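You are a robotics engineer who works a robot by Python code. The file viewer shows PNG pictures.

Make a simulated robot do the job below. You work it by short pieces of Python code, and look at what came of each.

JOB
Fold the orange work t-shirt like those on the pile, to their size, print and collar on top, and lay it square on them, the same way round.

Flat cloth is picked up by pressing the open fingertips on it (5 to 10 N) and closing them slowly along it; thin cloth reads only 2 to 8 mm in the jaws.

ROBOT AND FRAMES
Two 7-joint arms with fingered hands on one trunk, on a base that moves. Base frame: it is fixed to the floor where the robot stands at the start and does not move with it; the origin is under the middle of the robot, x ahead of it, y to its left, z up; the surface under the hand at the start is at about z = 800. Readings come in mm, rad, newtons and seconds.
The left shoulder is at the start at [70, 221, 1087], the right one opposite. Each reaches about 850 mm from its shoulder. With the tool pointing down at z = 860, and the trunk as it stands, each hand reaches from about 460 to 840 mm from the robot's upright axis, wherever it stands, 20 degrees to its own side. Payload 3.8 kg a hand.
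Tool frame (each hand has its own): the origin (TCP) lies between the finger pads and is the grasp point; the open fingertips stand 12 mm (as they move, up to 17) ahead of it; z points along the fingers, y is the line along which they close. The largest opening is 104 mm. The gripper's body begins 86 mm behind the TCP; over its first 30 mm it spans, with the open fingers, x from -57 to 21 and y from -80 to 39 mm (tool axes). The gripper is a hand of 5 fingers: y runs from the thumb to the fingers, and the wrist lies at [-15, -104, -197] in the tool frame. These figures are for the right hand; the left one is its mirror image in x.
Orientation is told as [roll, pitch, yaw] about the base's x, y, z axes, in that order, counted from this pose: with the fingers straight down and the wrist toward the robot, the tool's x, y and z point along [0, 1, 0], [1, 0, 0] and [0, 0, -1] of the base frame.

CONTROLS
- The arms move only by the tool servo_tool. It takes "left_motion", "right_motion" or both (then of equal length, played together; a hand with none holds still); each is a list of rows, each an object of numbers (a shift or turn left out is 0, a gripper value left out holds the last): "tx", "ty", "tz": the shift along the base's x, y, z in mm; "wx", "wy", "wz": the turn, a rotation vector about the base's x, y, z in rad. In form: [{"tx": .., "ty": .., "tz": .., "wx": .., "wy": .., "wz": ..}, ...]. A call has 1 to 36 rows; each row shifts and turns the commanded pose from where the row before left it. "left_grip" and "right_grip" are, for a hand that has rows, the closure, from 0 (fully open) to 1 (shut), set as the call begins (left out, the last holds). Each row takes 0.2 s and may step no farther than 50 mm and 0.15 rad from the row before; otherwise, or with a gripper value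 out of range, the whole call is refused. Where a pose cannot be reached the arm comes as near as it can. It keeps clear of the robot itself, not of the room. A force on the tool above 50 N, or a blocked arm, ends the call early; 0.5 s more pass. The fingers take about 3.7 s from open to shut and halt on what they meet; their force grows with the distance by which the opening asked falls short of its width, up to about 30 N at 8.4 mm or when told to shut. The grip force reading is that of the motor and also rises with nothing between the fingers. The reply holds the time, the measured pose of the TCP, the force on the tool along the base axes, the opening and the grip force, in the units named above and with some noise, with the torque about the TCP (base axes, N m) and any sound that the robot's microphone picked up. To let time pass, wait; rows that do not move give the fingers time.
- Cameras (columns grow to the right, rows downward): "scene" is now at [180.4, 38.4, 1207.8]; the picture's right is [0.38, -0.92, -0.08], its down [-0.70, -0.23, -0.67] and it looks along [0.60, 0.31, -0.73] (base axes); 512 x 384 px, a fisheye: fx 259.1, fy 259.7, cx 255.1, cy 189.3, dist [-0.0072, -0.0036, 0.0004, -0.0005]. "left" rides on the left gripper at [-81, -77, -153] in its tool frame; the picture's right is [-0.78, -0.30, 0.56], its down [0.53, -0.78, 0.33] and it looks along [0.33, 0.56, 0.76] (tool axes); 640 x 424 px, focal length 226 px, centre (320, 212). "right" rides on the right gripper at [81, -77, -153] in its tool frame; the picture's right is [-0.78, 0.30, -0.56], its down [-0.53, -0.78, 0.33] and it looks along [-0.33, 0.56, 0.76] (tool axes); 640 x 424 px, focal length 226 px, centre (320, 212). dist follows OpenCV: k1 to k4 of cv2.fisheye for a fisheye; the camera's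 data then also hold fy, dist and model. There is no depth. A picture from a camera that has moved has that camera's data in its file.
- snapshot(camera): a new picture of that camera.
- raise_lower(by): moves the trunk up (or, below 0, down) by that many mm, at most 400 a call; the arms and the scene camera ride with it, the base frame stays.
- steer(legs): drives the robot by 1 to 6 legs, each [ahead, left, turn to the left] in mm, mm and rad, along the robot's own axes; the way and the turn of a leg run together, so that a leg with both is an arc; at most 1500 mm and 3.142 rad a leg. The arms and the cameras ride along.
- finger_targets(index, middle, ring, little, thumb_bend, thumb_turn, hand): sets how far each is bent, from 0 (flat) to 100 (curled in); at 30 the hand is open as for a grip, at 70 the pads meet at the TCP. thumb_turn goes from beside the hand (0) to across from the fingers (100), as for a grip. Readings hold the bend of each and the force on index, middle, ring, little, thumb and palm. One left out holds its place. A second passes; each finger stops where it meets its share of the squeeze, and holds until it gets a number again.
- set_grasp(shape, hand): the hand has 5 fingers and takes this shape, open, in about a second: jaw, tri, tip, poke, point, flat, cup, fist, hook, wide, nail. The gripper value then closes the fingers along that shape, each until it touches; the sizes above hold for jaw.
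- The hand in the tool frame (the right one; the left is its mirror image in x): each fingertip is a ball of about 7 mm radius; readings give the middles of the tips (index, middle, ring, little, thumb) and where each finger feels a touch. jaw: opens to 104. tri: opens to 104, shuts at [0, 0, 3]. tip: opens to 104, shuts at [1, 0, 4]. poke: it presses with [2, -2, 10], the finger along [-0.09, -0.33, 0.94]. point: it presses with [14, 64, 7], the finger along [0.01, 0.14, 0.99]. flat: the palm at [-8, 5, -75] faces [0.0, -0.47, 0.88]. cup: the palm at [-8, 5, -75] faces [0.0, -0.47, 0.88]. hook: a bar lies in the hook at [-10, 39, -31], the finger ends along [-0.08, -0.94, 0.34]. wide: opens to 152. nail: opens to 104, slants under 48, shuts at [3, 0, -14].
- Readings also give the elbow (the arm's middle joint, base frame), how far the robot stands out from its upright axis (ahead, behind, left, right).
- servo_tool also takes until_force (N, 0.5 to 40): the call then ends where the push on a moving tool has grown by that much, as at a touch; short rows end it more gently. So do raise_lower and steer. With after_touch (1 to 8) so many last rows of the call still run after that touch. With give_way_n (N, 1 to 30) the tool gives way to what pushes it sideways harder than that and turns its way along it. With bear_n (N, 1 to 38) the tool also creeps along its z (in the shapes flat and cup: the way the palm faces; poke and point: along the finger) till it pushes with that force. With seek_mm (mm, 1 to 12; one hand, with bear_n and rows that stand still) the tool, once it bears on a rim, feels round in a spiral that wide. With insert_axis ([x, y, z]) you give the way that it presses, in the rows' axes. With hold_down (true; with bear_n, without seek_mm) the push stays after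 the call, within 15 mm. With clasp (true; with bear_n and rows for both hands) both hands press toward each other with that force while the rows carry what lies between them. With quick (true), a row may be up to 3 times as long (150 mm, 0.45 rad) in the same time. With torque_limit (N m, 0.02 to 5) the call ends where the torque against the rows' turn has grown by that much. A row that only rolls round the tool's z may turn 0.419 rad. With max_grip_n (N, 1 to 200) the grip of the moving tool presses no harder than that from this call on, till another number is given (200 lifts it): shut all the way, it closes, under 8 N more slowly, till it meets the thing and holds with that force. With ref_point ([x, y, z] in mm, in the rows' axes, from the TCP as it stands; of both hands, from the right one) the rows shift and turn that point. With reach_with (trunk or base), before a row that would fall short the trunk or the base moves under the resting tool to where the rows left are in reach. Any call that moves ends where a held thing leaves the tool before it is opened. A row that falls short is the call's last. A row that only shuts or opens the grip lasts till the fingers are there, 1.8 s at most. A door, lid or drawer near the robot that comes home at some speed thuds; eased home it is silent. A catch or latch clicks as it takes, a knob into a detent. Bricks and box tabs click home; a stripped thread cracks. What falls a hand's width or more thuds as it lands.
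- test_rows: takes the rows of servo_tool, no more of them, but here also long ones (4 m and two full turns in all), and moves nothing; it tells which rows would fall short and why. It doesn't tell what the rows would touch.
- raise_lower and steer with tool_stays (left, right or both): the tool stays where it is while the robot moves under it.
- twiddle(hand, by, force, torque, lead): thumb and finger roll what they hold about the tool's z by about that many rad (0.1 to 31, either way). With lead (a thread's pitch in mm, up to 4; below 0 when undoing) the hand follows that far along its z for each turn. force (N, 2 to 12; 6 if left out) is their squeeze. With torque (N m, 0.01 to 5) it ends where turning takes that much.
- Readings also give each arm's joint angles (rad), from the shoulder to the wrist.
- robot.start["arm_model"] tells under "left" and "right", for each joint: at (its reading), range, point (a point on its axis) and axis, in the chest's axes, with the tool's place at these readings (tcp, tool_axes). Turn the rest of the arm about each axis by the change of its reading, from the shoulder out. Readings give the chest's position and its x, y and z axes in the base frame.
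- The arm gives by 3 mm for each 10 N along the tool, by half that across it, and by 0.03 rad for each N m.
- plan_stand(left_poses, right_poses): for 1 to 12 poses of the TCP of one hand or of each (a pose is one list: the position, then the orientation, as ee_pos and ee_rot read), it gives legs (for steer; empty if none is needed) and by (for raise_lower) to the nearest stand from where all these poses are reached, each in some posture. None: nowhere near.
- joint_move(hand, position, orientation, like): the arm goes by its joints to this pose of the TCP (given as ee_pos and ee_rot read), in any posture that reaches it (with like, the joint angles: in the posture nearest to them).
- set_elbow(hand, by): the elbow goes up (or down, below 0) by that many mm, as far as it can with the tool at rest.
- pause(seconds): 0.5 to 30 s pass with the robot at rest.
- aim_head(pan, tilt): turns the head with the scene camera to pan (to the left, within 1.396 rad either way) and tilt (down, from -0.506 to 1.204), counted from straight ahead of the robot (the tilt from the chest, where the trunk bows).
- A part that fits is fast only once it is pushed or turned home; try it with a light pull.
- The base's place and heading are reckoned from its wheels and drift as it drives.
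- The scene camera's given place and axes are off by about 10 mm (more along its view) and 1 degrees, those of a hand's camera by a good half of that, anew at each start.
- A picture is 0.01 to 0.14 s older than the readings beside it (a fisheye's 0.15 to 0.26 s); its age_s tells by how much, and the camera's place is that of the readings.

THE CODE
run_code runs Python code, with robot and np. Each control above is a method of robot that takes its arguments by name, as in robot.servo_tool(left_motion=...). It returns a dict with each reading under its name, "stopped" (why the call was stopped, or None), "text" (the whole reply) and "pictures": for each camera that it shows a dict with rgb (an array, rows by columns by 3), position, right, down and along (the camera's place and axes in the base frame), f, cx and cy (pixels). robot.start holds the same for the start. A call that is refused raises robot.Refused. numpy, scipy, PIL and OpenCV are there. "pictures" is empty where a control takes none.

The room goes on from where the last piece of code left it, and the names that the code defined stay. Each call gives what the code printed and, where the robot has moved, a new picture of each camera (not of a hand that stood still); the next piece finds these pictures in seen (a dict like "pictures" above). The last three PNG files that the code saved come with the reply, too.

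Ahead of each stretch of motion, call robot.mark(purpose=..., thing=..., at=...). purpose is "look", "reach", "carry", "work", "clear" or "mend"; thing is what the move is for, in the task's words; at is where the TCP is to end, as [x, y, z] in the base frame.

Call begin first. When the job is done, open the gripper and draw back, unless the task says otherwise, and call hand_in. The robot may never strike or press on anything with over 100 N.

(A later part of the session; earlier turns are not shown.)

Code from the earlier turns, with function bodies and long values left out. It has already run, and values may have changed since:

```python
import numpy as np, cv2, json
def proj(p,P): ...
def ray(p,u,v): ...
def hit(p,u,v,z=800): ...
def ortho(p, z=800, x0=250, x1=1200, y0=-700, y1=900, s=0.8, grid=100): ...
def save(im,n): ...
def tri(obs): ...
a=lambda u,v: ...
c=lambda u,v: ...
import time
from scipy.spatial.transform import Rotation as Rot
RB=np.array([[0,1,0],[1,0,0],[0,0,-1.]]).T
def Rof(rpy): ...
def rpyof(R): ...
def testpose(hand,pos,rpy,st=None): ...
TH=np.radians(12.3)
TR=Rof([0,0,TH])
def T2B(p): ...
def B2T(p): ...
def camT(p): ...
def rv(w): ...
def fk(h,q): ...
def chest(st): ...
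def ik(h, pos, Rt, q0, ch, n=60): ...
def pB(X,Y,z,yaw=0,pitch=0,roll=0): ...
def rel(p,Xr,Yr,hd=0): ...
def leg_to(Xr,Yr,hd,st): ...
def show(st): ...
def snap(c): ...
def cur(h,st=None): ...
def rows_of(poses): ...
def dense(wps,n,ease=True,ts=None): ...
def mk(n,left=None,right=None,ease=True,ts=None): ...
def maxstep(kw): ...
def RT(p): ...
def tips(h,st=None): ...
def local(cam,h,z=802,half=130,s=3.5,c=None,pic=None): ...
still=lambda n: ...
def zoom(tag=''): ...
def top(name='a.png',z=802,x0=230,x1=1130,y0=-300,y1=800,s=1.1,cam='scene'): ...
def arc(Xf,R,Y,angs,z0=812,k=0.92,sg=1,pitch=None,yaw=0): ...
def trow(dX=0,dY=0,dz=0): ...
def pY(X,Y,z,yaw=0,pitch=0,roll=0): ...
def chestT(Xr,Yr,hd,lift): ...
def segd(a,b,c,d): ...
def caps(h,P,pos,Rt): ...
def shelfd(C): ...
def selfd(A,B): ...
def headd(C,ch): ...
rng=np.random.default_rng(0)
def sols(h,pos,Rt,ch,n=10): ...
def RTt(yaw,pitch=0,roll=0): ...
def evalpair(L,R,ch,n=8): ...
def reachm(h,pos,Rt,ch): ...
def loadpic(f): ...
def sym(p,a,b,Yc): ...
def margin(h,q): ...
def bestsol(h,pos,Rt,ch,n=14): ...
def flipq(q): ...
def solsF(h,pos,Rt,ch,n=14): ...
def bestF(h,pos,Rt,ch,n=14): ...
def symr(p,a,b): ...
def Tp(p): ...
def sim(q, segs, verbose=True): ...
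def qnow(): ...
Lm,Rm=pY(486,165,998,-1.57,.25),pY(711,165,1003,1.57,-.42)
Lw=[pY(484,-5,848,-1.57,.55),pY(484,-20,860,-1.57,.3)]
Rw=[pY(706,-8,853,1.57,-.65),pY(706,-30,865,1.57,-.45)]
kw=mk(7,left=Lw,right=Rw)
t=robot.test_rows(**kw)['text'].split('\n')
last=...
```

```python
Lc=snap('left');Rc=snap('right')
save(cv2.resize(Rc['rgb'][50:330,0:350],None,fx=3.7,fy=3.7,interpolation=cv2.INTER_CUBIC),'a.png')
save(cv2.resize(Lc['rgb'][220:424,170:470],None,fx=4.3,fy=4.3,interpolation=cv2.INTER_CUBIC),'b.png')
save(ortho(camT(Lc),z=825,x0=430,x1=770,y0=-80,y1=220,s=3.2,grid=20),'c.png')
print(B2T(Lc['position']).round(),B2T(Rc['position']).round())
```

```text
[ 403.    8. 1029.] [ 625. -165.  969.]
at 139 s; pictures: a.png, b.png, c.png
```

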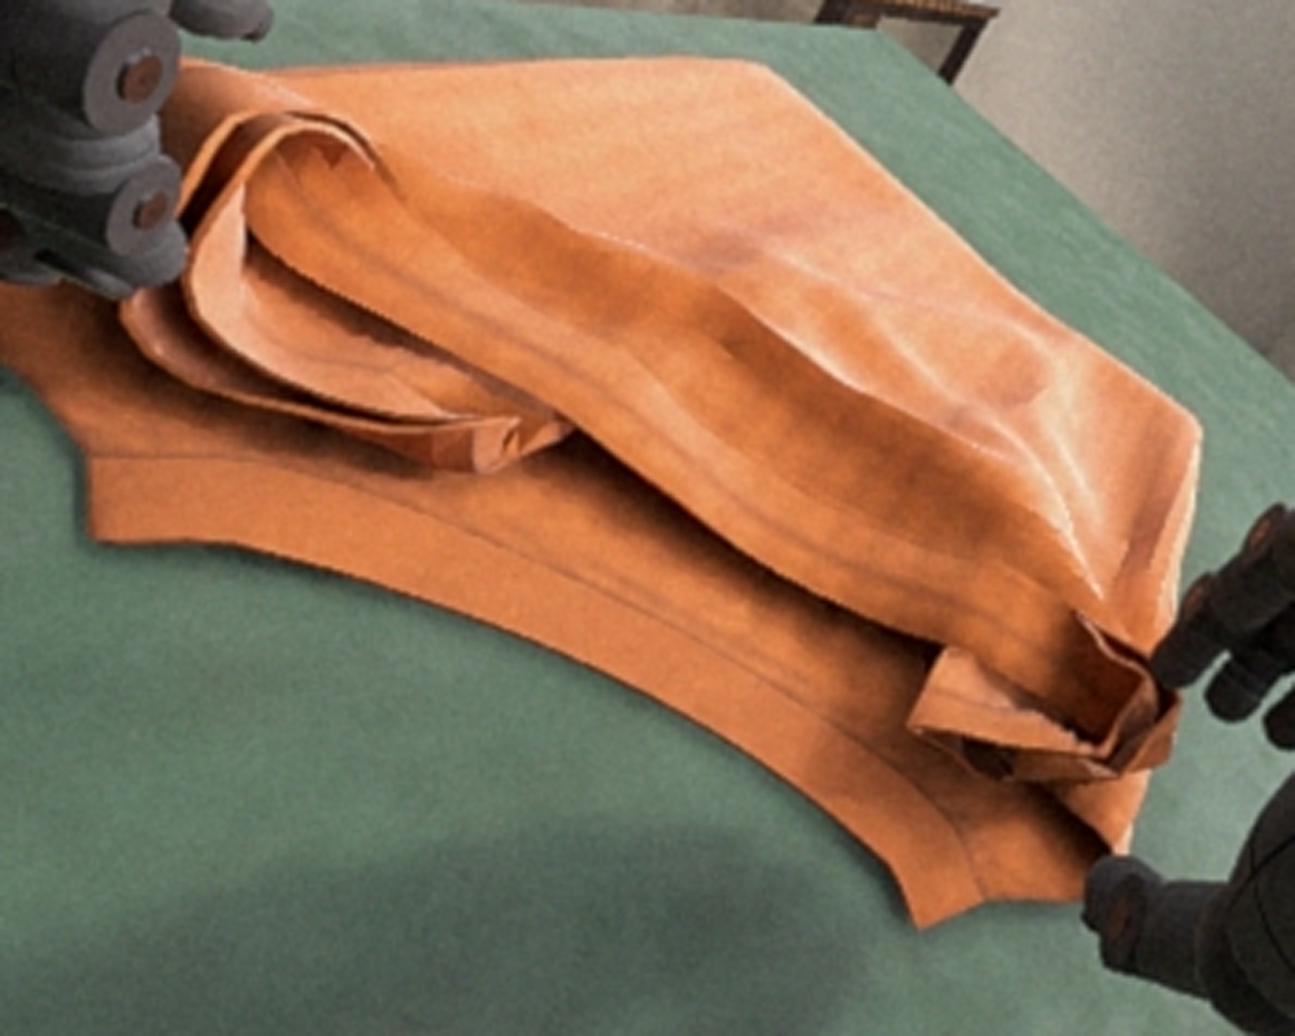

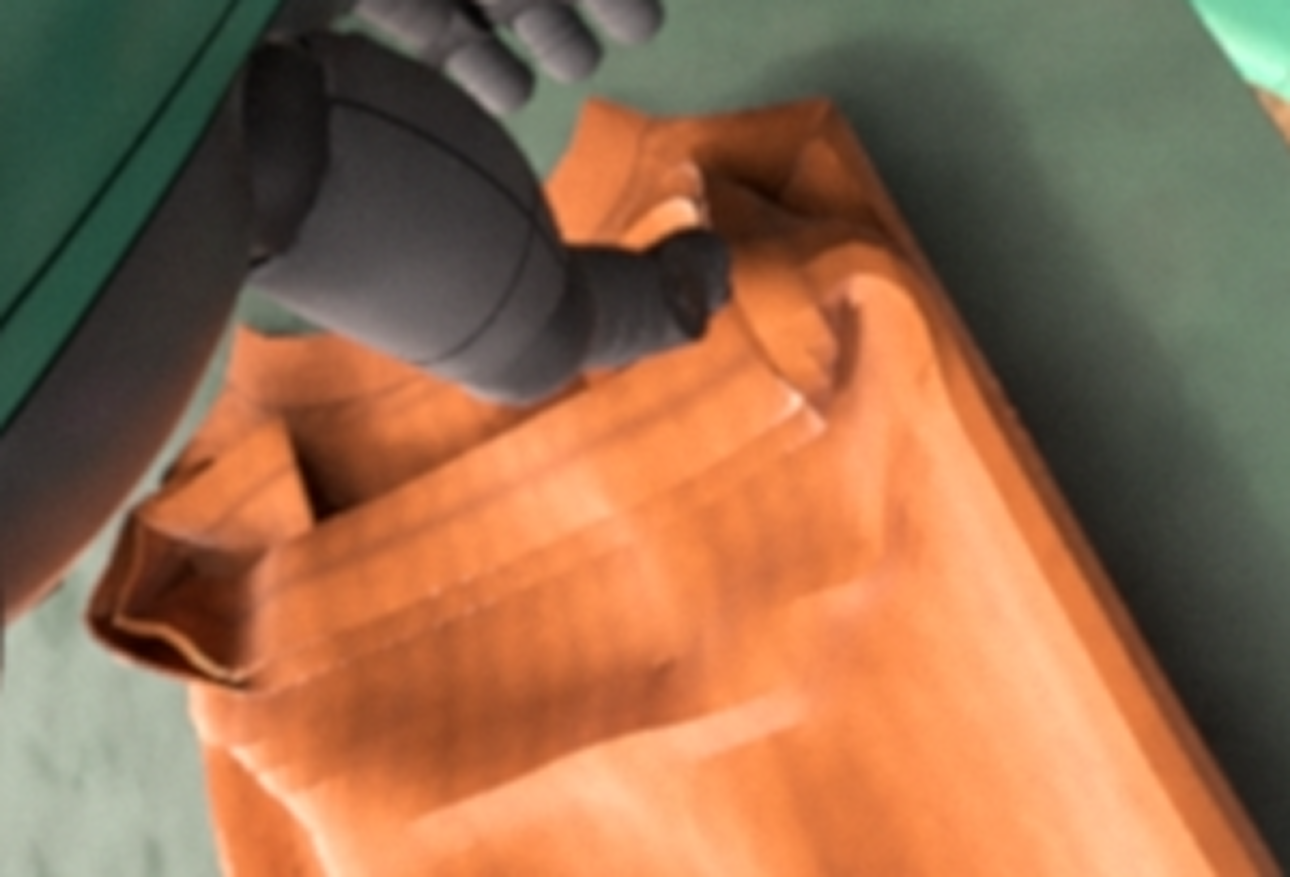

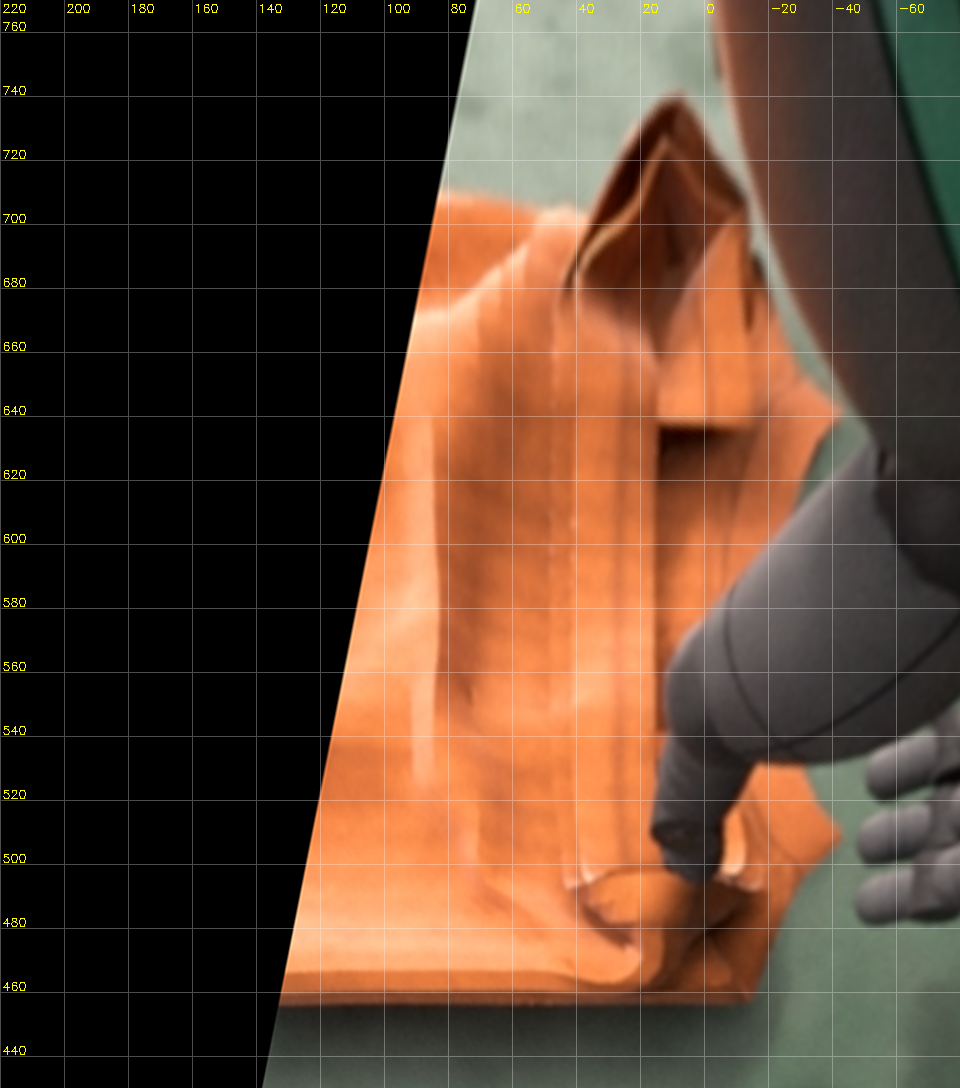

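```python
robot.mark(purpose="work",thing="hem corners of the t-shirt, smoothed flat",at=pY(482,85,816)[:3])
Lw=[pY(484,5,880,-1.57,.15),pY(483,70,872,-1.57,-.1),pY(482,86,845,-1.57,-.18),pY(482,86,824,-1.57,-.18)]
Rw=[pY(704,0,888,1.57,-.25),pY(700,68,880,1.57,.03),pY(699,84,852,1.57,.11),pY(699,84,831,1.57,.11)]
kw=mk(14,left=Lw,right=Rw);print(maxstep(kw))
t=robot.test_rows(**kw)['text'].split('\n');print(t[0])
if t[0].startswith('every'):
    last=robot.servo_tool(**kw,left_grip=.9,right_grip=.9)
    last=robot.servo_tool(left_motion=still(8),right_motion=still(8),bear_n=5);show(last);print(tips('left').round(),tips('right').round());zoom()
```

```text
{'left_motion': (np.float64(27.5), np.float64(0.087)), 'right_motion': (np.float64(28.6), np.float64(0.098))}
every row is in reach
t 145.0 stopped None
left T [481.5  85.  817.9] rpyT [-0.002 -0.178 -1.568] F [-0.7, 0.6, 4.1] w 9.6 gf 0.1 ff [0.1, 0.1, 0.0, 0.0, 0.1, 0.0] q [0.829, 0.403, -1.229, 1.457, 1.653, -1.152, -1.309] elb [ 198.  351. 1047.]
right T [698.3  83.6 822.8] rpyT [-0.003  0.108  1.574] F [-1.0, 0.2, 3.6] w 11.1 gf 0.0 ff [0.0, 0.0, 0.0, 0.0, 0.0, 0.0] q [0.653, 0.412, -0.513, 1.258, 0.986, -1.269, -0.82] elb [ 471. -223. 1029.]
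base [145.6 -26.7   0. ] 0.484 chest [ 129.  -36. 1242.] [ 0.762  0.645 -0.055] [-313.0, 144.0] [610.0, 390.0, 380.0, 400.0]
[[475.  72. 816.]
 [492.  73. 815.]
 [510.  73. 820.]
 [525.  73. 832.]
 [481.  97. 813.]] [[693.  96. 818.]
 [709.  96. 819.]
 [725.  97. 821.]
 [742. 100. 833.]
 [699.  70. 822.]]
at 145 s; pictures: scene, right, left, z.png
```

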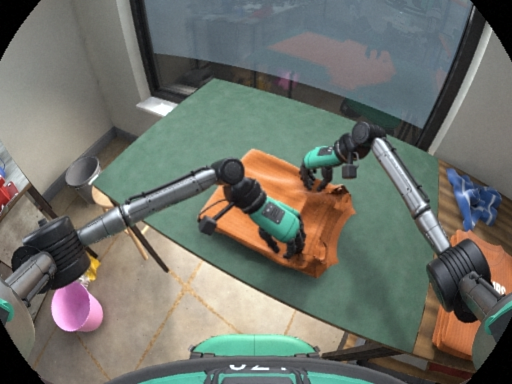

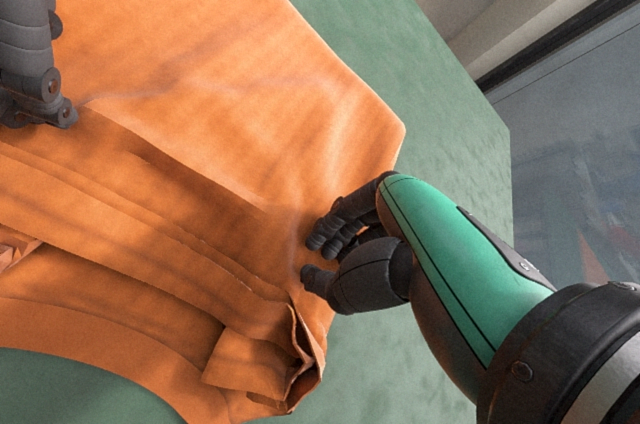

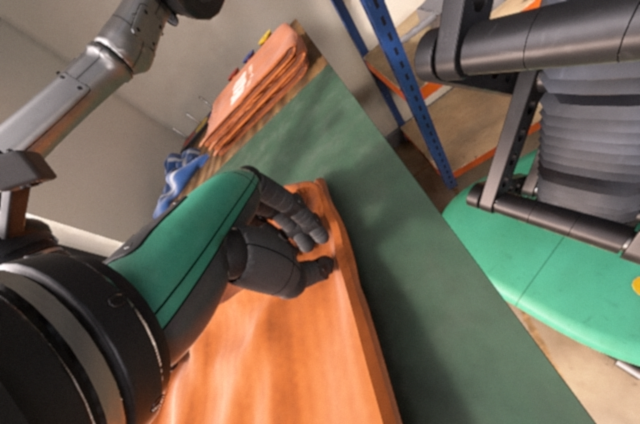

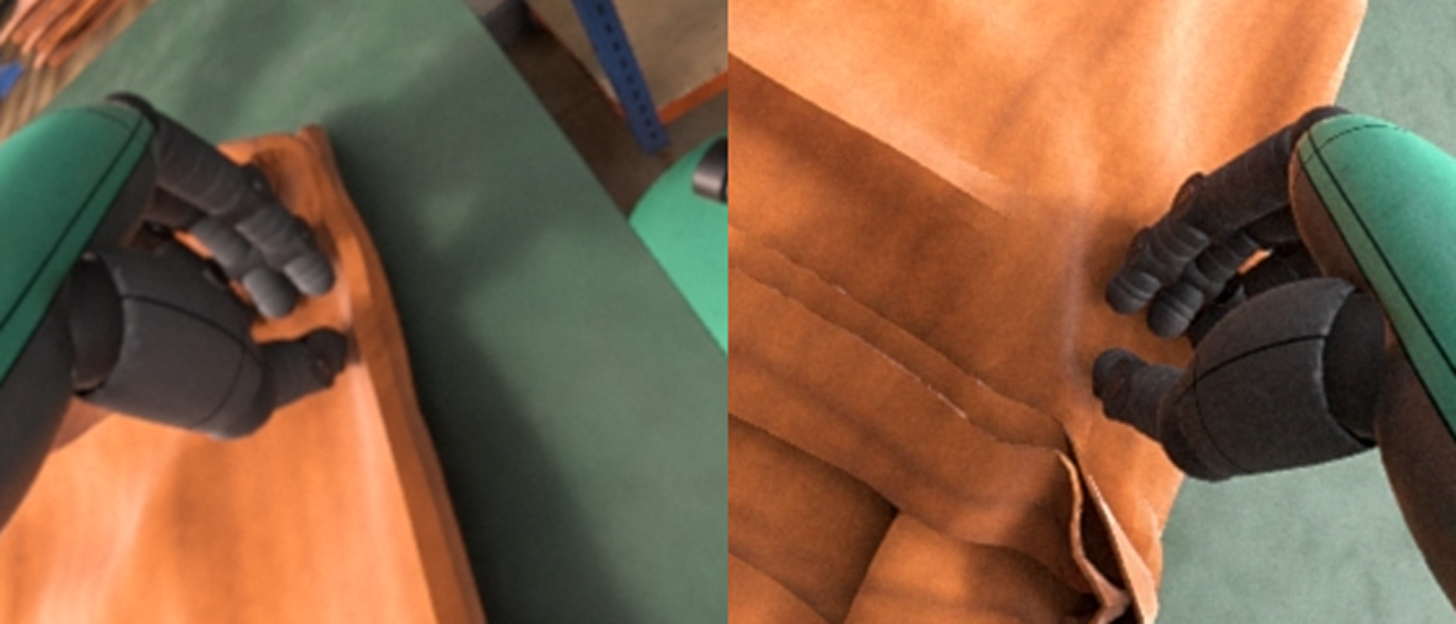

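```python
def spread(h,hold,p0,p1,w0,w1,n,yaw):
    # hold: -1 thumb stays, +1 fingers stay
    st=cur(h);R0=RT(st);zt=2.6 if hold<0 else 3.8
    tip=np.array(st[:3])+R0@np.array([0,hold*(w0/2+7.5),zt]);out=[st]
    for i in range(1,n+1):
        w=w0+(w1-w0)*i/n;s0,s1=w0+15,w1+15
        pit=(p0*s0+(p1*s1-p0*s0)*i/n)/(w+15)
        e=pY(0,0,0,yaw,pit);out.append(list(tip-RT(e)@np.array([0,hold*(w/2+7.5),zt]))+e[3:])
    return rows_of(out)
kw=dict(left_motion=spread('left',-1,-.178,-.045,10,104,17,-1.57),right_motion=spread('right',1,.108,.028,11,104,17,1.57));print(maxstep(kw))
last=robot.servo_tool(**kw,left_grip=0,right_grip=0);show(last);print(tips('left').round(),tips('right').round());zoom();top(z=812,x0=350,x1=850,y0=-150,y1=450,s=2)
```

```text
{'left_motion': (np.float64(2.9), np.float64(0.031)), 'right_motion': (np.float64(2.8), np.float64(0.019))}
t 149.1 stopped None
left T [481.6  37.2 816.3] rpyT [ 0.002 -0.045 -1.575] F [-0.1, 0.7, 1.8] w 94.2 gf 0.0 ff [0.0, 0.0, 0.0, 0.1, 0.0, 0.0] q [0.873, 0.3, -1.328, 1.504, 1.459, -1.122, -1.082] elb [ 223.  330. 1049.]
right T [698.   36.  822.6] rpyT [0.002 0.026 1.569] F [-0.8, 0.6, 2.8] w 103.5 gf 0.1 ff [0.0, 0.0, 0.0, 0.0, 0.1, 0.0] q [0.518, 0.525, -0.405, 1.372, 1.108, -1.244, -0.904] elb [ 456. -268. 1021.]
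base [145.6 -26.7   0. ] 0.484 chest [ 129.  -36. 1242.] [ 0.762  0.645 -0.055] [-313.0, 144.0] [590.0, 390.0, 350.0, 430.0]
[[476. -20. 816.]
 [492. -22. 815.]
 [509. -23. 818.]
 [524. -19. 837.]
 [481.  95. 812.]] [[693.  96. 819.]
 [710.  95. 817.]
 [726.  95. 821.]
 [741.  91. 839.]
 [698. -24. 823.]]
at 150 s; pictures: scene, right, left, z.png, a.png
```

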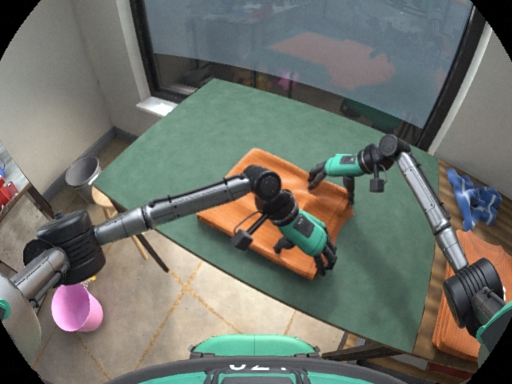

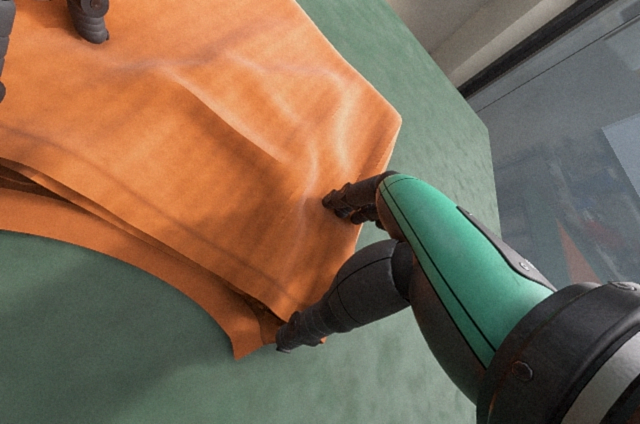

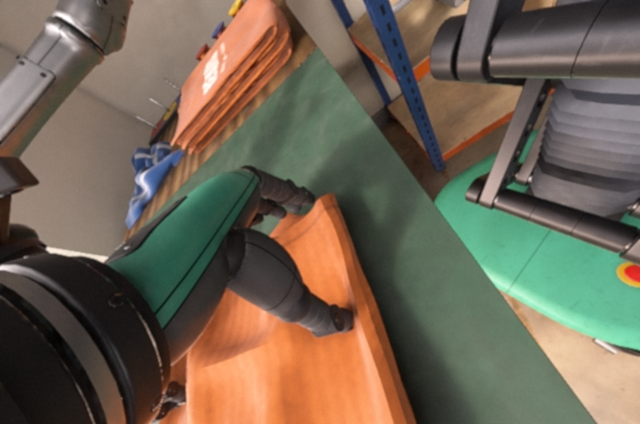

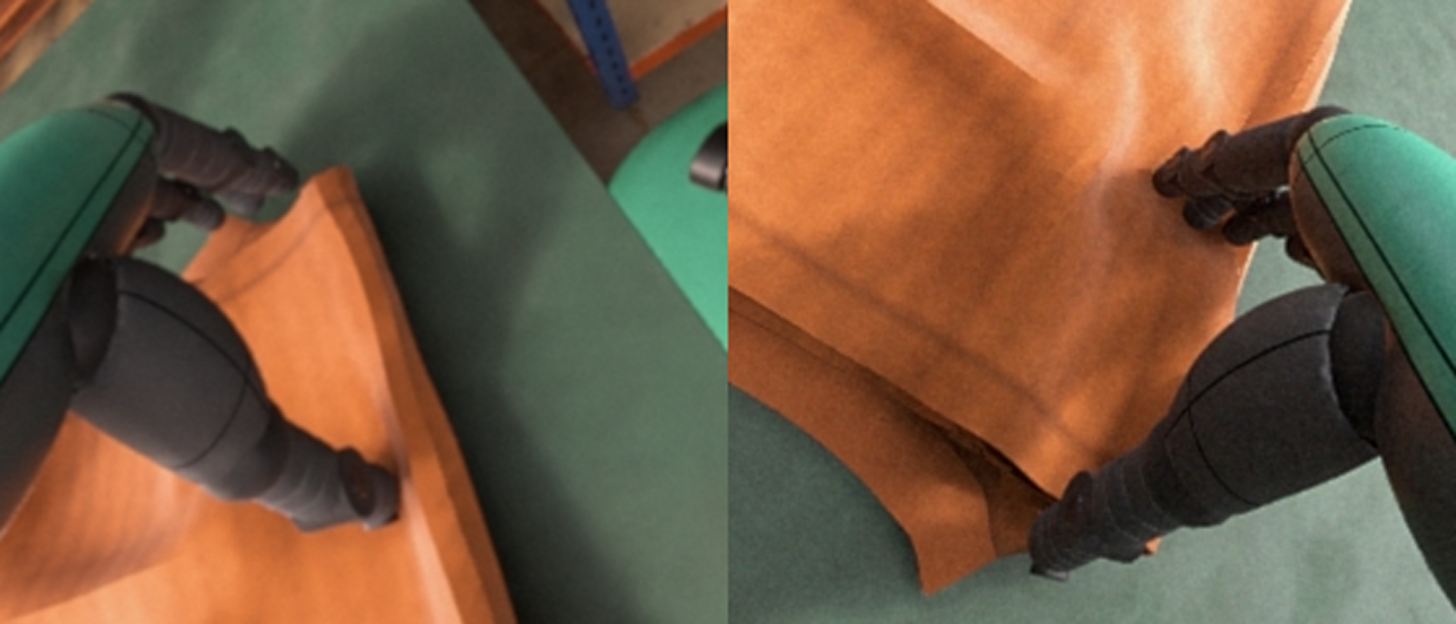

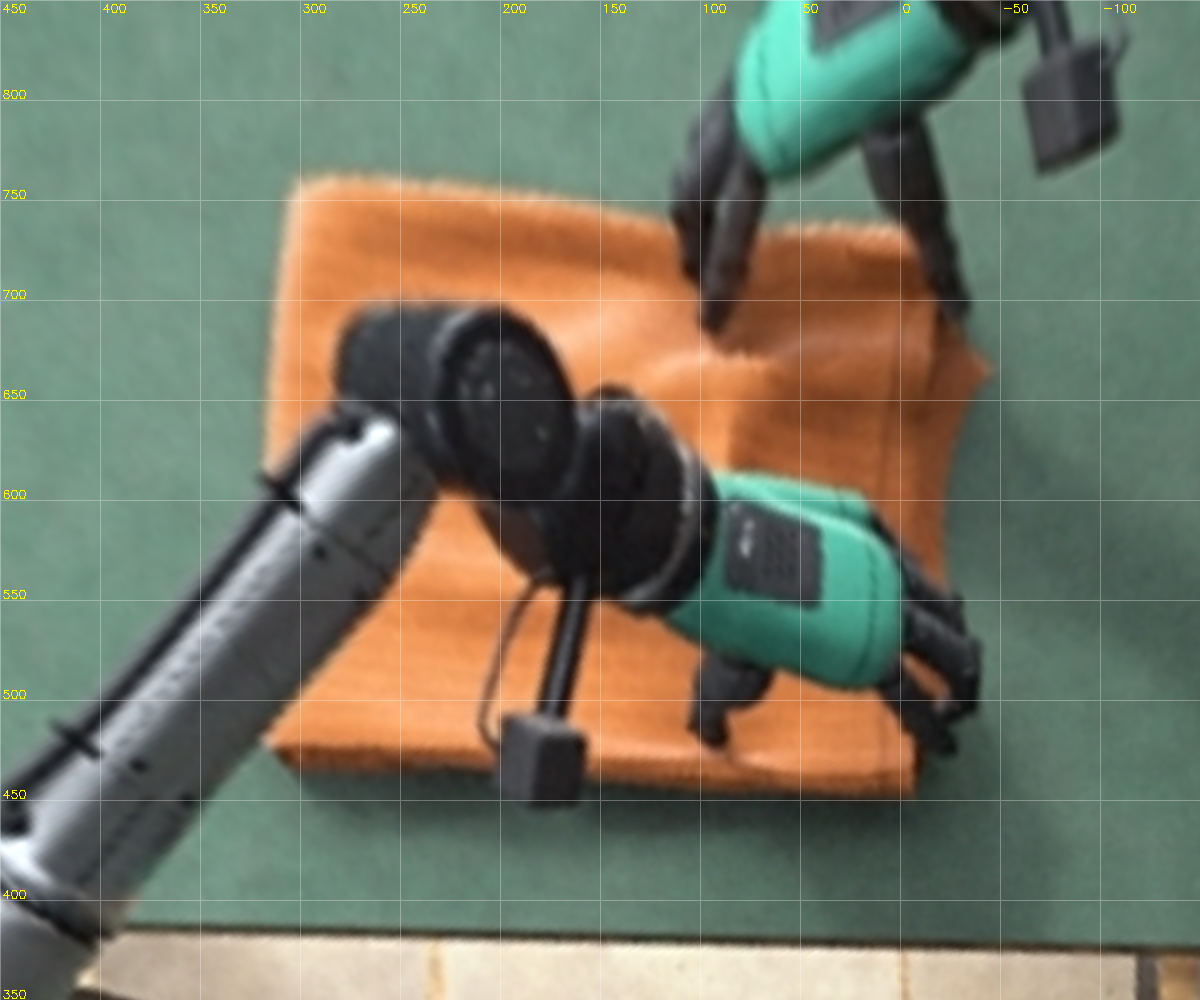

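```python
def xf(p,s0,s1):
    # pose that rides with the robot from stand s0 to stand s1
    R0=Rof([0,0,s0[2]]);R1=Rof([0,0,s1[2]]);pos,Rt=Tp(p)
    q=R1@R0.T@(pos-np.array([s0[0],s0[1],0]))+np.array([s1[0],s1[1],0]);q[2]+=(s1[3]-s0[3])*0
    return [float(v) for v in np.r_[T2B(q),rpyof(TR@R1@R0.T@Rt@RB.T)]]
def standnow(lift):
    x,y,h=last['robot x, y, heading'];o=B2T([x,y,0]);return (o[0],o[1],h-TH,lift)
H2=standnow(140)
Lk,Rk=pY(500,39,817,.75),pY(693,44,823,2.0)
qk=sim(qnow(),[(H2,H2,dense([cur('left'),pY(482,30,880,-1.2),pY(484,24,885,0),pY(485,24,870,.75),Lk],24),dense([cur('right'),pY(700,30,880,1.7),pY(701,24,885,1.9),pY(702,24,875,2.0),Rk],24))])
def swivel(h,q,pos,Rt,ch,steps,sg):
    out=[];q=np.array(q)
    for i in range(steps):
        x,R,P,A=fk(h,q);J=np.vstack([np.cross(A,x-P).T/300,A.T]);nv=np.linalg.svd(J)[2][-1]
        if out and nv@out[-1][2]<0 or (not out and nv[2]*sg<0): nv=-nv
        q,ep,er,P=ik(h,pos,Rt,q+.15*nv,ch);out.append((q.copy(),P,nv,ep))
    return out
for F in [(168,-45,-.4,140),(168,0,-.3,140),(168,20,-.45,140),(168,-30,-.2,140)]:
  for ry,rp,ly in [(-1.0,0,-.9),(-1.4,0,-1.3),(-1.4,-.35,-1.5)]:
    Lt_,Rt_=pY(452,-382,1165,ly),pY(452,-568,1165,ry,rp)
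    Lc_,Rc_=xf(Lt_,F,H2),xf(Rt_,F,H2)
    q1=sim(qk,[(H2,H2,dense([Lk,pY(510,40,950,.6),Lc_],20),dense([Rk,pY(700,20,955,1.5),Rc_],20))],False)
    ch=chestT(*F);pos,Rm_=Tp(Rt_);q,ep,er,P=ik('right',pos,Rm_,q1['right'],ch);pl2,Rl2=Tp(Lt_);ql,epl,erl,Pl=ik('left',pl2,Rl2,q1['left'],ch);Cl=caps('left',Pl,pl2,Rl2)
    C=caps('right',P,pos,Rm_)
    print(F,ry,rp,ly,'err',round(ep),round(epl),'shelf',round(shelfd(C)),'self',round(selfd(Cl,C)),P[3].round(),q.round(2),'Lmg',round(margin('left',ql),2))
    print('     swivel',[(round(shelfd(caps('right',P,pos,Rm_))),round(selfd(Cl,caps('right',P,pos,Rm_))),int(P[3][2]),float(round(margin('right',q),2))) for q,P,_,e in swivel('right',q,pos,Rm_,ch,12,1)[1::2]])
```

```text
{'mg': 0.09, 'err': 0.3, 'shelf': 169.05, 'self': 62.69, 'head': 200.98, 'elz': 1019.11} 
   L [ 0.52  0.02 -1.31  1.67 -0.2  -1.76  1.51] [197. 225. 980.]  R [ 0.67  0.47 -0.47  1.16  1.27 -1.44 -1.36] [ 483. -236. 1037.]
(168, -45, -0.4, 140) -1.0 0 -0.9 err 0 0 shelf -176 self 47 [ 127. -541. 1162.] [ 0.91  1.07 -0.32  2.02  0.82 -1.95  0.96] Lmg 0.03
     swivel [(-173, 47, 1153, 0.03), (-173, 47, 1153, 0.03), (-173, 47, 1153, 0.03), (-173, 47, 1153, 0.03), (-173, 47, 1153, 0.03), (-173, 47, 1153, 0.03)]
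(168, -45, -0.4, 140) -1.4 0 -1.3 err 0 0 shelf -187 self 62 [ 122. -552. 1249.] [ 1.62  1.21 -1.2   1.96  1.02 -1.96  1.51] Lmg 0.03
     swivel [(-187, 62, 1242, 0.03), (-187, 62, 1242, 0.03), (-187, 62, 1242, 0.03), (-187, 62, 1242, 0.03), (-187, 62, 1242, 0.03), (-187, 62, 1242, 0.03)]
(168, -45, -0.4, 140) -1.4 -0.35 -1.5 err 0 0 shelf -186 self -2 [ 118. -551. 1261.] [ 1.79  1.22 -1.5   2.16  0.73 -1.97  1.65] Lmg 0.06
     swivel [(-186, -2, 1256, 0.03), (-186, -2, 1256, 0.03), (-186, -2, 1256, 0.03), (-186, -2, 1256, 0.03), (-186, -2, 1256, 0.03), (-186, -2, 1256, 0.03)]
(168, 0, -0.3, 140) -1.0 0 -0.9 err 0 0 shelf -131 self 47 [ 137. -496. 1143.] [ 0.6   1.1   0.08  1.98  0.76 -1.94  0.8 ] Lmg 0.07
     swivel [(-127, 47, 1132, 0.03), (-127, 47, 1132, 0.03), (-127, 47, 1132, 0.03), (-127, 47, 1132, 0.03), (-127, 47, 1132, 0.03), (-127, 47, 1132, 0.03)]
(168, 0, -0.3, 140) -1.4 0 -1.3 err 0 0 shelf -147 self 62 [ 127. -512. 1217.] [ 1.1   1.33 -0.62  1.93  0.9  -1.98  1.34] Lmg 0.07
     swivel [(-146, 62, 1216, 0.03), (-146, 62, 1216, 0.03), (-146, 62, 1216, 0.03), (-146, 62, 1216, 0.03), (-146, 62, 1216, 0.03), (-146, 62, 1216, 0.03)]
(168, 0, -0.3, 140) -1.4 -0.35 -1.5 err 0 0 shelf -145 self -2 [ 117. -510. 1201.] [ 0.86  1.34 -0.5   2.15  0.53 -1.97  1.4 ] Lmg 0.04
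     swivel [(-144, -2, 1197, 0.03), (-144, -2, 1197, 0.03), (-144, -2, 1197, 0.03), (-144, -2, 1197, 0.03), (-144, -2, 1197, 0.03), (-144, -2, 1197, 0.03)]
(168, 20, -0.45, 140) -1.0 0 -0.9 err 0 0 shelf -91 self 40 [ 153. -456. 1129.] [ 0.9   0.84 -0.17  1.8   0.58 -1.94  0.65] Lmg 0.05
     swivel [(-82, 38, 1116, 0.03), (-82, 38, 1116, 0.03), (-82, 38, 1116, 0.03), (-82, 38, 1116, 0.03), (-82, 38, 1116, 0.03), (-82, 38, 1116, 0.03)]
(168, 20, -0.45, 140) -1.4 0 -1.3 err 0 0 shelf -115 self 62 [ 128. -480. 1209.] [ 1.31  1.07 -0.81  1.75  0.79 -1.94  1.24] Lmg 0.03
     swivel [(-113, 62, 1196, 0.03), (-113, 62, 1196, 0.03), (-113, 62, 1196, 0.03), (-113, 62, 1196, 0.03), (-113, 62, 1196, 0.03), (-113, 62, 1196, 0.03)]
(168, 20, -0.45, 140) -1.4 -0.35 -1.5 err 0 0 shelf -102 self -2 [ 131. -467. 1148.] [ 0.95  0.97 -0.52  1.99  0.26 -1.97  1.15] Lmg 0.05
     swivel [(-97, -2, 1137, 0.03), (-97, -2, 1137, 0.03), (-97, -2, 1137, 0.03), (-97, -2, 1137, 0.03), (-97, -2, 1137, 0.03), (-97, -2, 1137, 0.03)]
(168, -30, -0.2, 140) -1.0 0 -0.9 err 0 0 shelf -168 self 47 [ 130. -533. 1156.] [ 0.18  1.23  0.47  2.13  0.89 -1.95  0.94] Lmg 0.03
     swivel [(-172, 47, 1181, 0.14), (-174, 47, 1199, 0.19), (-174, 47, 1211, 0.23), (-174, 47, 1220, 0.26), (-173, 47, 1228, 0.26), (-173, 47, 1235, 0.05)]
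(168, -30, -0.2, 140) -1.4 0 -1.3 err 0 0 shelf -179 self 62 [ 123. -544. 1241.] [ 0.54  1.53 -0.09  2.08  1.05 -1.96  1.48] Lmg 0.07
     swivel [(-179, 62, 1236, 0.03), (-179, 62, 1236, 0.03), (-179, 62, 1236, 0.03), (-179, 62, 1236, 0.03), (-179, 62, 1236, 0.03), (-179, 62, 1236, 0.03)]
(168, -30, -0.2, 140) -1.4 -0.35 -1.5 err 0 0 shelf -177 self -2 [ 113. -542. 1266.] [ 0.39  1.64 -0.09  2.29  0.77 -1.93  1.65] Lmg 0.03
     swivel [(-168, -2, 1310, 0.19), (-149, -2, 1362, 0.22), (-120, -2, 1411, 0.22), (-82, -2, 1454, 0.16), (-56, -2, 1477, 0.03), (-56, -2, 1477, 0.03)]
at 150 s; pictures: none, as the robot has not moved
```

```python
def family(h,pos,Rt,ch,n=16):
    S=[]
    for i in range(n):
        q0=np.array([rng.uniform(-.2,1.8),rng.uniform(-.3,1.),rng.uniform(-1.6,.9),rng.uniform(1,2),rng.uniform(-1.4,1.4),-1.4,rng.uniform(-.6,1.3)])
        q,ep,er,P=ik(h,pos,Rt,q0,ch,40)
        if ep<1.5 and er<.015 and q[5]<0: S.append((q,P,caps(h,P,np.array(pos,float),Rt)))
    return S
res=[];t0=time.time()
for lift in (200,285):
 for Yr in (-50,0,50):
  for hd in (-.55,-.4,-.2,0):
    F=(170,Yr,hd,lift);ch=chestT(*F)
    LS={ly:family('left',[452,-382,1135],RTt(ly),ch,6) for ly in (-1.0,-1.5)}
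    for ry in (-.7,-1.1,-1.5):
      for rp in (0,-.3):
        SR=family('right',[452,-568,1135],RTt(ry,rp),ch,14)
        best=None
        for ly,SL in LS.items():
          if not SL: continue
          ql,Pl,Cl=max(SL,key=lambda s:margin('left',s[0]))
          for q,P,C in SR:
            v=(shelfd(C),selfd(Cl,C),margin('right',q),margin('left',ql));s=min(v[0],v[1]+45,v[2]*400,v[3]*400)
            if best is None or s>best[0]: best=(round(s),F,ry,rp,ly,np.round(v,2).tolist(),P[3].round().tolist(),q.round(2).tolist())
        if best: res.append(best)
res.sort(key=lambda r:-r[0])
for r_ in res[:22]: print(r_)
print(time.time()-t0)
```

```text
(67, (170, 0, -0.4, 200), -1.1, 0, -1.5, [67.5, 22.65, 0.2, 0.29], [308.0, -252.0, 1111.0], [0.76, -0.2, 0.55, 1.9, -0.64, -1.74, -0.15])
(65, (170, -50, -0.2, 200), -1.1, 0, -1.5, [75.06, 19.71, 0.18, 0.3], [336.0, -265.0, 1091.0], [0.67, -0.21, 0.65, 2.19, -0.72, -1.83, -0.21])
(64, (170, 0, -0.55, 200), -1.5, 0, -1.5, [75.86, 19.19, 0.22, 0.42], [274.0, -270.0, 1117.0], [0.77, -0.18, 0.26, 1.67, -0.78, -1.78, 0.38])
(60, (170, 0, -0.4, 200), -1.5, 0, -1.5, [76.4, 16.23, 0.15, 0.29], [286.0, -283.0, 1098.0], [0.7, -0.05, 0.34, 1.82, -0.74, -1.86, 0.35])
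(60, (170, 50, -0.55, 200), -1.1, 0, -1.5, [59.51, 15.23, 0.26, 0.3], [279.0, -243.0, 1135.0], [0.86, -0.14, 0.47, 1.6, -0.55, -1.64, -0.07])
(59, (170, -50, -0.4, 200), -1.1, 0, -1.5, [59.07, 37.08, 0.15, 0.44], [294.0, -278.0, 1093.0], [0.65, -0.25, 0.42, 2.03, -0.66, -1.81, -0.08])
(59, (170, -50, -0.4, 285), -1.5, 0, -1.5, [59.38, 14.3, 0.24, 0.41], [232.0, -273.0, 1152.0], [0.4, -0.17, 0.29, 1.81, -0.76, -1.7, 0.53])
(57, (170, -50, -0.4, 200), -1.5, 0, -1.5, [81.74, 12.26, 0.16, 0.44], [296.0, -279.0, 1095.0], [0.66, -0.24, 0.32, 1.94, -0.91, -1.85, 0.31])
(57, (170, 0, -0.55, 200), -1.1, 0, -1.5, [57.14, 24.48, 0.16, 0.42], [280.0, -257.0, 1119.0], [0.78, -0.24, 0.4, 1.76, -0.61, -1.7, -0.06])
(56, (170, -50, -0.55, 200), -1.5, 0, -1.5, [68.11, 22.26, 0.14, 0.7], [271.0, -288.0, 1104.0], [0.69, -0.26, 0.18, 1.8, -0.85, -1.84, 0.4])
(55, (170, 50, -0.55, 200), -1.5, 0, -1.5, [55.17, 26.15, 0.2, 0.3], [241.0, -291.0, 1126.0], [0.81, 0.1, 0.14, 1.52, -0.48, -1.81, 0.53])
(55, (170, -50, -0.55, 285), -1.5, 0, -1.5, [57.66, 10.37, 0.17, 0.67], [223.0, -268.0, 1168.0], [0.47, -0.24, 0.19, 1.66, -0.77, -1.65, 0.56])
(53, (170, 0, -0.4, 285), -1.5, 0, -1.5, [63.7, 7.63, 0.35, 0.3], [234.0, -262.0, 1162.0], [0.47, -0.05, 0.34, 1.69, -0.66, -1.66, 0.52])
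(52, (170, -50, -0.2, 285), -1.5, 0, -1.5, [75.64, 6.6, 0.21, 0.23], [262.0, -254.0, 1144.0], [0.36, -0.19, 0.53, 2.0, -0.82, -1.68, 0.42])
(51, (170, 0, -0.4, 285), -1.1, 0, -1.5, [53.97, 6.09, 0.2, 0.3], [254.0, -230.0, 1170.0], [0.51, -0.2, 0.56, 1.78, -0.55, -1.52, -0.02])
(49, (170, 0, -0.55, 285), -1.1, 0, -1.5, [48.75, 7.77, 0.15, 0.47], [237.0, -231.0, 1184.0], [0.57, -0.25, 0.44, 1.62, -0.56, -1.47, 0.02])
(49, (170, 50, -0.55, 285), -1.5, 0, -1.5, [56.71, 4.24, 0.43, 0.28], [211.0, -259.0, 1196.0], [0.64, 0.05, 0.18, 1.35, -0.51, -1.58, 0.62])
(48, (170, -50, -0.2, 200), -0.7, 0, -1.5, [48.42, 24.36, 0.13, 0.3], [359.0, -264.0, 1116.0], [0.79, -0.24, 0.83, 2.2, -0.55, -1.88, -0.68])
(48, (170, 0, -0.4, 200), -0.7, 0, -1.5, [48.41, 28.32, 0.18, 0.29], [323.0, -255.0, 1130.0], [0.85, -0.22, 0.71, 1.9, -0.47, -1.78, -0.59])
(48, (170, 50, -0.55, 285), -1.1, 0, -1.5, [48.12, 5.78, 0.3, 0.28], [232.0, -227.0, 1197.0], [0.65, -0.1, 0.46, 1.45, -0.46, -1.43, 0.04])
(47, (170, 0, -0.55, 285), -1.5, 0, -1.5, [63.16, 1.97, 0.26, 0.47], [226.0, -255.0, 1181.0], [0.56, -0.14, 0.25, 1.52, -0.69, -1.6, 0.55])
(45, (170, -50, -0.2, 200), -1.1, -0.3, -1.5, [53.09, 0.24, 0.13, 0.3], [276.0, -231.0, 1049.0], [0.39, -0.27, 0.54, 2.38, -0.61, -1.53, -0.09])
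9.615389108657837
at 150 s; pictures: none, as the robot has not moved
```

```python
def score(v,ret=False):
    Yr,hd,lift=v[0]*100,v[1],v[2]*100;ql=v[3:10];qr=v[10:17];ch=chestT(170,Yr,hd,lift);C={};pen=0;info={}
    for h,q,tg in (('left',ql,[452,-385,1140]),('right',qr,[452,-565,1140])):
        x,R,P,A=fk(h,q);x=ch[0]+ch[1]@x;R=ch[1]@R;P=(ch[1]@P.T).T+ch[0];C[h]=caps(h,P,x,R)
        e=Rot.from_matrix(R@RB.T).as_euler('ZYX');info[h]=(x.round(),e.round(2),P[3].round())
        pen+=.15*np.sum((x-tg)**2)+9*e[0]**2+25*e[1]**2+25*e[2]**2
    m=np.array([shelfd(C['right']),selfd(C['left'],C['right'])+50,350*margin('left',ql),350*margin('right',qr),min(headd(C['left'],ch),headd(C['right'],ch))+40])
    pen+=max(0,lift-280)**2+max(0,-60-Yr)**2
    if ret: return m.round(),info,(round(Yr),round(hd,2),round(lift)),ql.round(2),qr.round(2)
    return pen+12*np.log(np.sum(np.exp(-m/12)))
from scipy.optimize import minimize
t0=time.time();outs=[]
for F,ly,ry,qr0 in [((170,-20,-.35,200),-1.5,-1.1,[0.76,-0.2,0.55,1.9,-0.64,-1.74,-0.15]),((170,-40,-.4,260),-1.0,-1.3,[0.5,-0.15,0.35,1.8,-0.7,-1.7,0.3])]:
    ch=chestT(*F);ql=max(family('left',[452,-385,1140],RTt(ly),ch,8),key=lambda s:margin('left',s[0]))[0];qr=ik('right',[452,-565,1140],RTt(ry),qr0,ch)[0]
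    s=minimize(score,np.r_[F[1]/100,F[2],F[3]/100,ql,qr],method='BFGS',options=dict(maxiter=120,eps=1e-5));outs.append(s.x);print(round(s.fun,1),score(s.x,True))
print(time.time()-t0)
```

```text
-56.3 (array([ 94.,  96., 128., 110., 240.]), {'left': (array([ 453., -384., 1140.]), array([-0.68,  0.07, -0.8 ]), array([ 493.,  123., 1276.])), 'right': (array([ 453., -565., 1140.]), array([-0.66,  0.07, -0.39]), array([ 316., -238., 1116.]))}, (20, np.float64(-0.26), 221), array([ 1.37, -0.04, -1.54,  1.43,  1.08, -0.69,  1.49]), array([ 0.67, -0.09,  0.61,  1.92, -0.63, -1.69, -0.68]))
-56.5 (array([101., 102., 138., 118., 213.]), {'left': (array([ 453., -384., 1140.]), array([-0.78, -0.05, -0.88]), array([ 513.,  124., 1339.])), 'right': (array([ 452., -565., 1140.]), array([-0.82,  0.08, -0.38]), array([ 310., -236., 1129.]))}, (50, np.float64(-0.36), 210), array([ 1.67, -0.01, -1.89,  1.42,  1.08, -0.25,  1.8 ]), array([ 0.79, -0.06,  0.53,  1.7 , -0.7 , -1.67, -0.5 ]))
9.48508358001709
at 150 s; pictures: none, as the robot has not moved
```

```python
Fx=(170,-40,-.36)
def score2(u,ret=False): return score(np.r_[Fx[1]/100,Fx[2],u],ret)
s=minimize(score2,outs[0][2:],method='BFGS',options=dict(maxiter=120,eps=1e-5));print(round(s.fun,1),score2(s.x,True))
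U=s.x
```

```text
-46.3 (array([ 83.,  84., 212.,  87., 203.]), {'left': (array([ 452., -384., 1140.]), array([-0.57, -0.11, -0.65]), array([ 538.,   97., 1250.])), 'right': (array([ 453., -566., 1140.]), array([-0.93, -0.09, -0.35]), array([ 283., -279., 1068.]))}, (-40, np.float64(-0.36), 194), array([ 1.4 ,  0.23, -1.49,  1.91,  0.65, -1.05,  1.83]), array([ 0.57, -0.15,  0.26,  2.05, -0.78, -1.76, -0.25]))
at 150 s; pictures: none, as the robot has not moved
```

```python
def pZ(X,Y,z,yaw=0,pitch=0,roll=0): return pY(X,Y,z,yaw,pitch,roll)
F=(170,-40,-.36,200)
def TD(z): return pZ(452,-384,z,-.6,-.05,-.7),pZ(452,-566,z,-.9,-.05,-.37)
Lt_,Rt_=TD(1165);ch=chestT(*F)
qT={'left':ik('left',*Tp(Lt_),U[1:8],ch)[0],'right':ik('right',*Tp(Rt_),U[8:15],ch)[0]}
H2u=H2[:3]+(200,)
Lc_,Rc_=xf(Lt_,F,H2),xf(Rt_,F,H2)
def dz(p,d): return p[:2]+[p[2]+d]+p[3:]
print('carry at H2',[(Tp(p)[0].round(),Rot.from_matrix(Tp(p)[1]@RB.T).as_euler('ZYX').round(2)) for p in (Lc_,Rc_)])
Lk,Rk=pY(500,39,817,.75),pY(697,44,823,1.5)
Lmid,Rmid=pY(515,42,960,.6,0,-.3),pY(705,10,965,1.1,0,-.15)
print('backward');qb=sim(qT,[(H2u,H2,dense([Lc_,dz(Lc_,-60)],6,False),dense([Rc_,dz(Rc_,-60)],6,False)),(H2,H2,dense([dz(Lc_,-60),Lmid,Lk],30),dense([dz(Rc_,-60),Rmid,Rk],30))])
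print('forward')
L1,R1=pZ(550,-382,1035,-.5,0,-.5),pZ(550,-568,1040,-.7,0,-.25)
L2,R2=pZ(715,-379,890,-.15,.3,-.15),pZ(715,-571,895,-.3,.45,0)
F0=F[:3]+(0,)
qe=sim(qT,[(F,F,dense([Lt_,TD(1125)[0],L1],16),dense([Rt_,TD(1125)[1],R1],16)),(F,F0,[L1]*10,[R1]*10),(F0,F0,dense([L1,L2],16),dense([R1,R2],16)),
  (F0,F0,dense([L2,pZ(750,-362,870,-.2,-.04)],8),dense([R2,pZ(750,-588,875,-.2,-.04)],8))])
```

```text
carry at H2 [(array([ 590.,  -44., 1165.]), array([ 0.24, -0.05, -0.7 ])), (array([ 726., -165., 1165.]), array([-0.06, -0.05, -0.37]))]
backward
{'mg': 0.15, 'err': 0.05, 'shelf': 168.6, 'self': 35.83, 'head': 140.09, 'elz': 1018.86} 
   L [ 1.46  0.25 -1.43  1.94  0.76 -1.04  1.8 ] [ 299.  353. 1194.]  R [ 0.68 -0.13  0.26  2.09 -0.78 -1.86 -0.35] [ 427.  -95. 1019.]
{'mg': 0.12, 'err': 0.41, 'shelf': 177.63, 'self': -45.13, 'head': 129.98, 'elz': 983.76} 
   L [ 1.2  -0.   -1.9   1.67  0.54 -1.65  2.12] [ 310.  277. 1108.]  R [ 0.48 -0.16  0.39  1.43  0.33 -1.61 -1.3 ] [ 381. -111.  985.]
forward
{'mg': 0.18, 'err': 0.41, 'shelf': 77.68, 'self': 26.86, 'head': 167.17, 'elz': 1235.39} 
   L [ 1.34  0.19 -1.61  1.54  0.76 -0.9   1.62] [ 530.   90. 1235.]  R [ 0.57 -0.17  0.35  1.68 -0.54 -1.48 -0.22] [ 283. -276. 1076.]
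{'mg': 0.04, 'err': 0.38, 'shelf': 80.41, 'self': 27.1, 'head': 116.74, 'elz': 954.89} 
   L [ 1.8   0.19 -1.28  1.75  1.05 -1.33  1.59] [ 594.   66. 1106.]  R [ 1.2  -0.18  0.33  1.86 -0.74 -1.97 -0.5 ] [ 411. -321.  955.]
{'mg': 0.04, 'err': 9.44, 'shelf': 37.08, 'self': 23.76, 'head': 116.74, 'elz': 954.89} 
   L [ 1.75 -0.15 -1.43  0.75  1.18 -1.38  1.19] [ 551.  -26. 1084.]  R [ 1.69  0.08  0.57  0.29 -0.51 -1.53 -0.29] [ 405. -423. 1116.]
{'mg': 0.16, 'err': 9.44, 'shelf': 37.09, 'self': 14.57, 'head': 129.69, 'elz': 982.34} 
   L [ 1.76 -0.07 -1.63  0.99  0.92 -1.3   1.33] [ 564.   -6. 1082.]  R [ 1.32 -0.12  0.67  1.   -0.28 -1.35 -0.64] [ 416. -351.  982.]
at 150 s; pictures: none, as the robot has not moved
```

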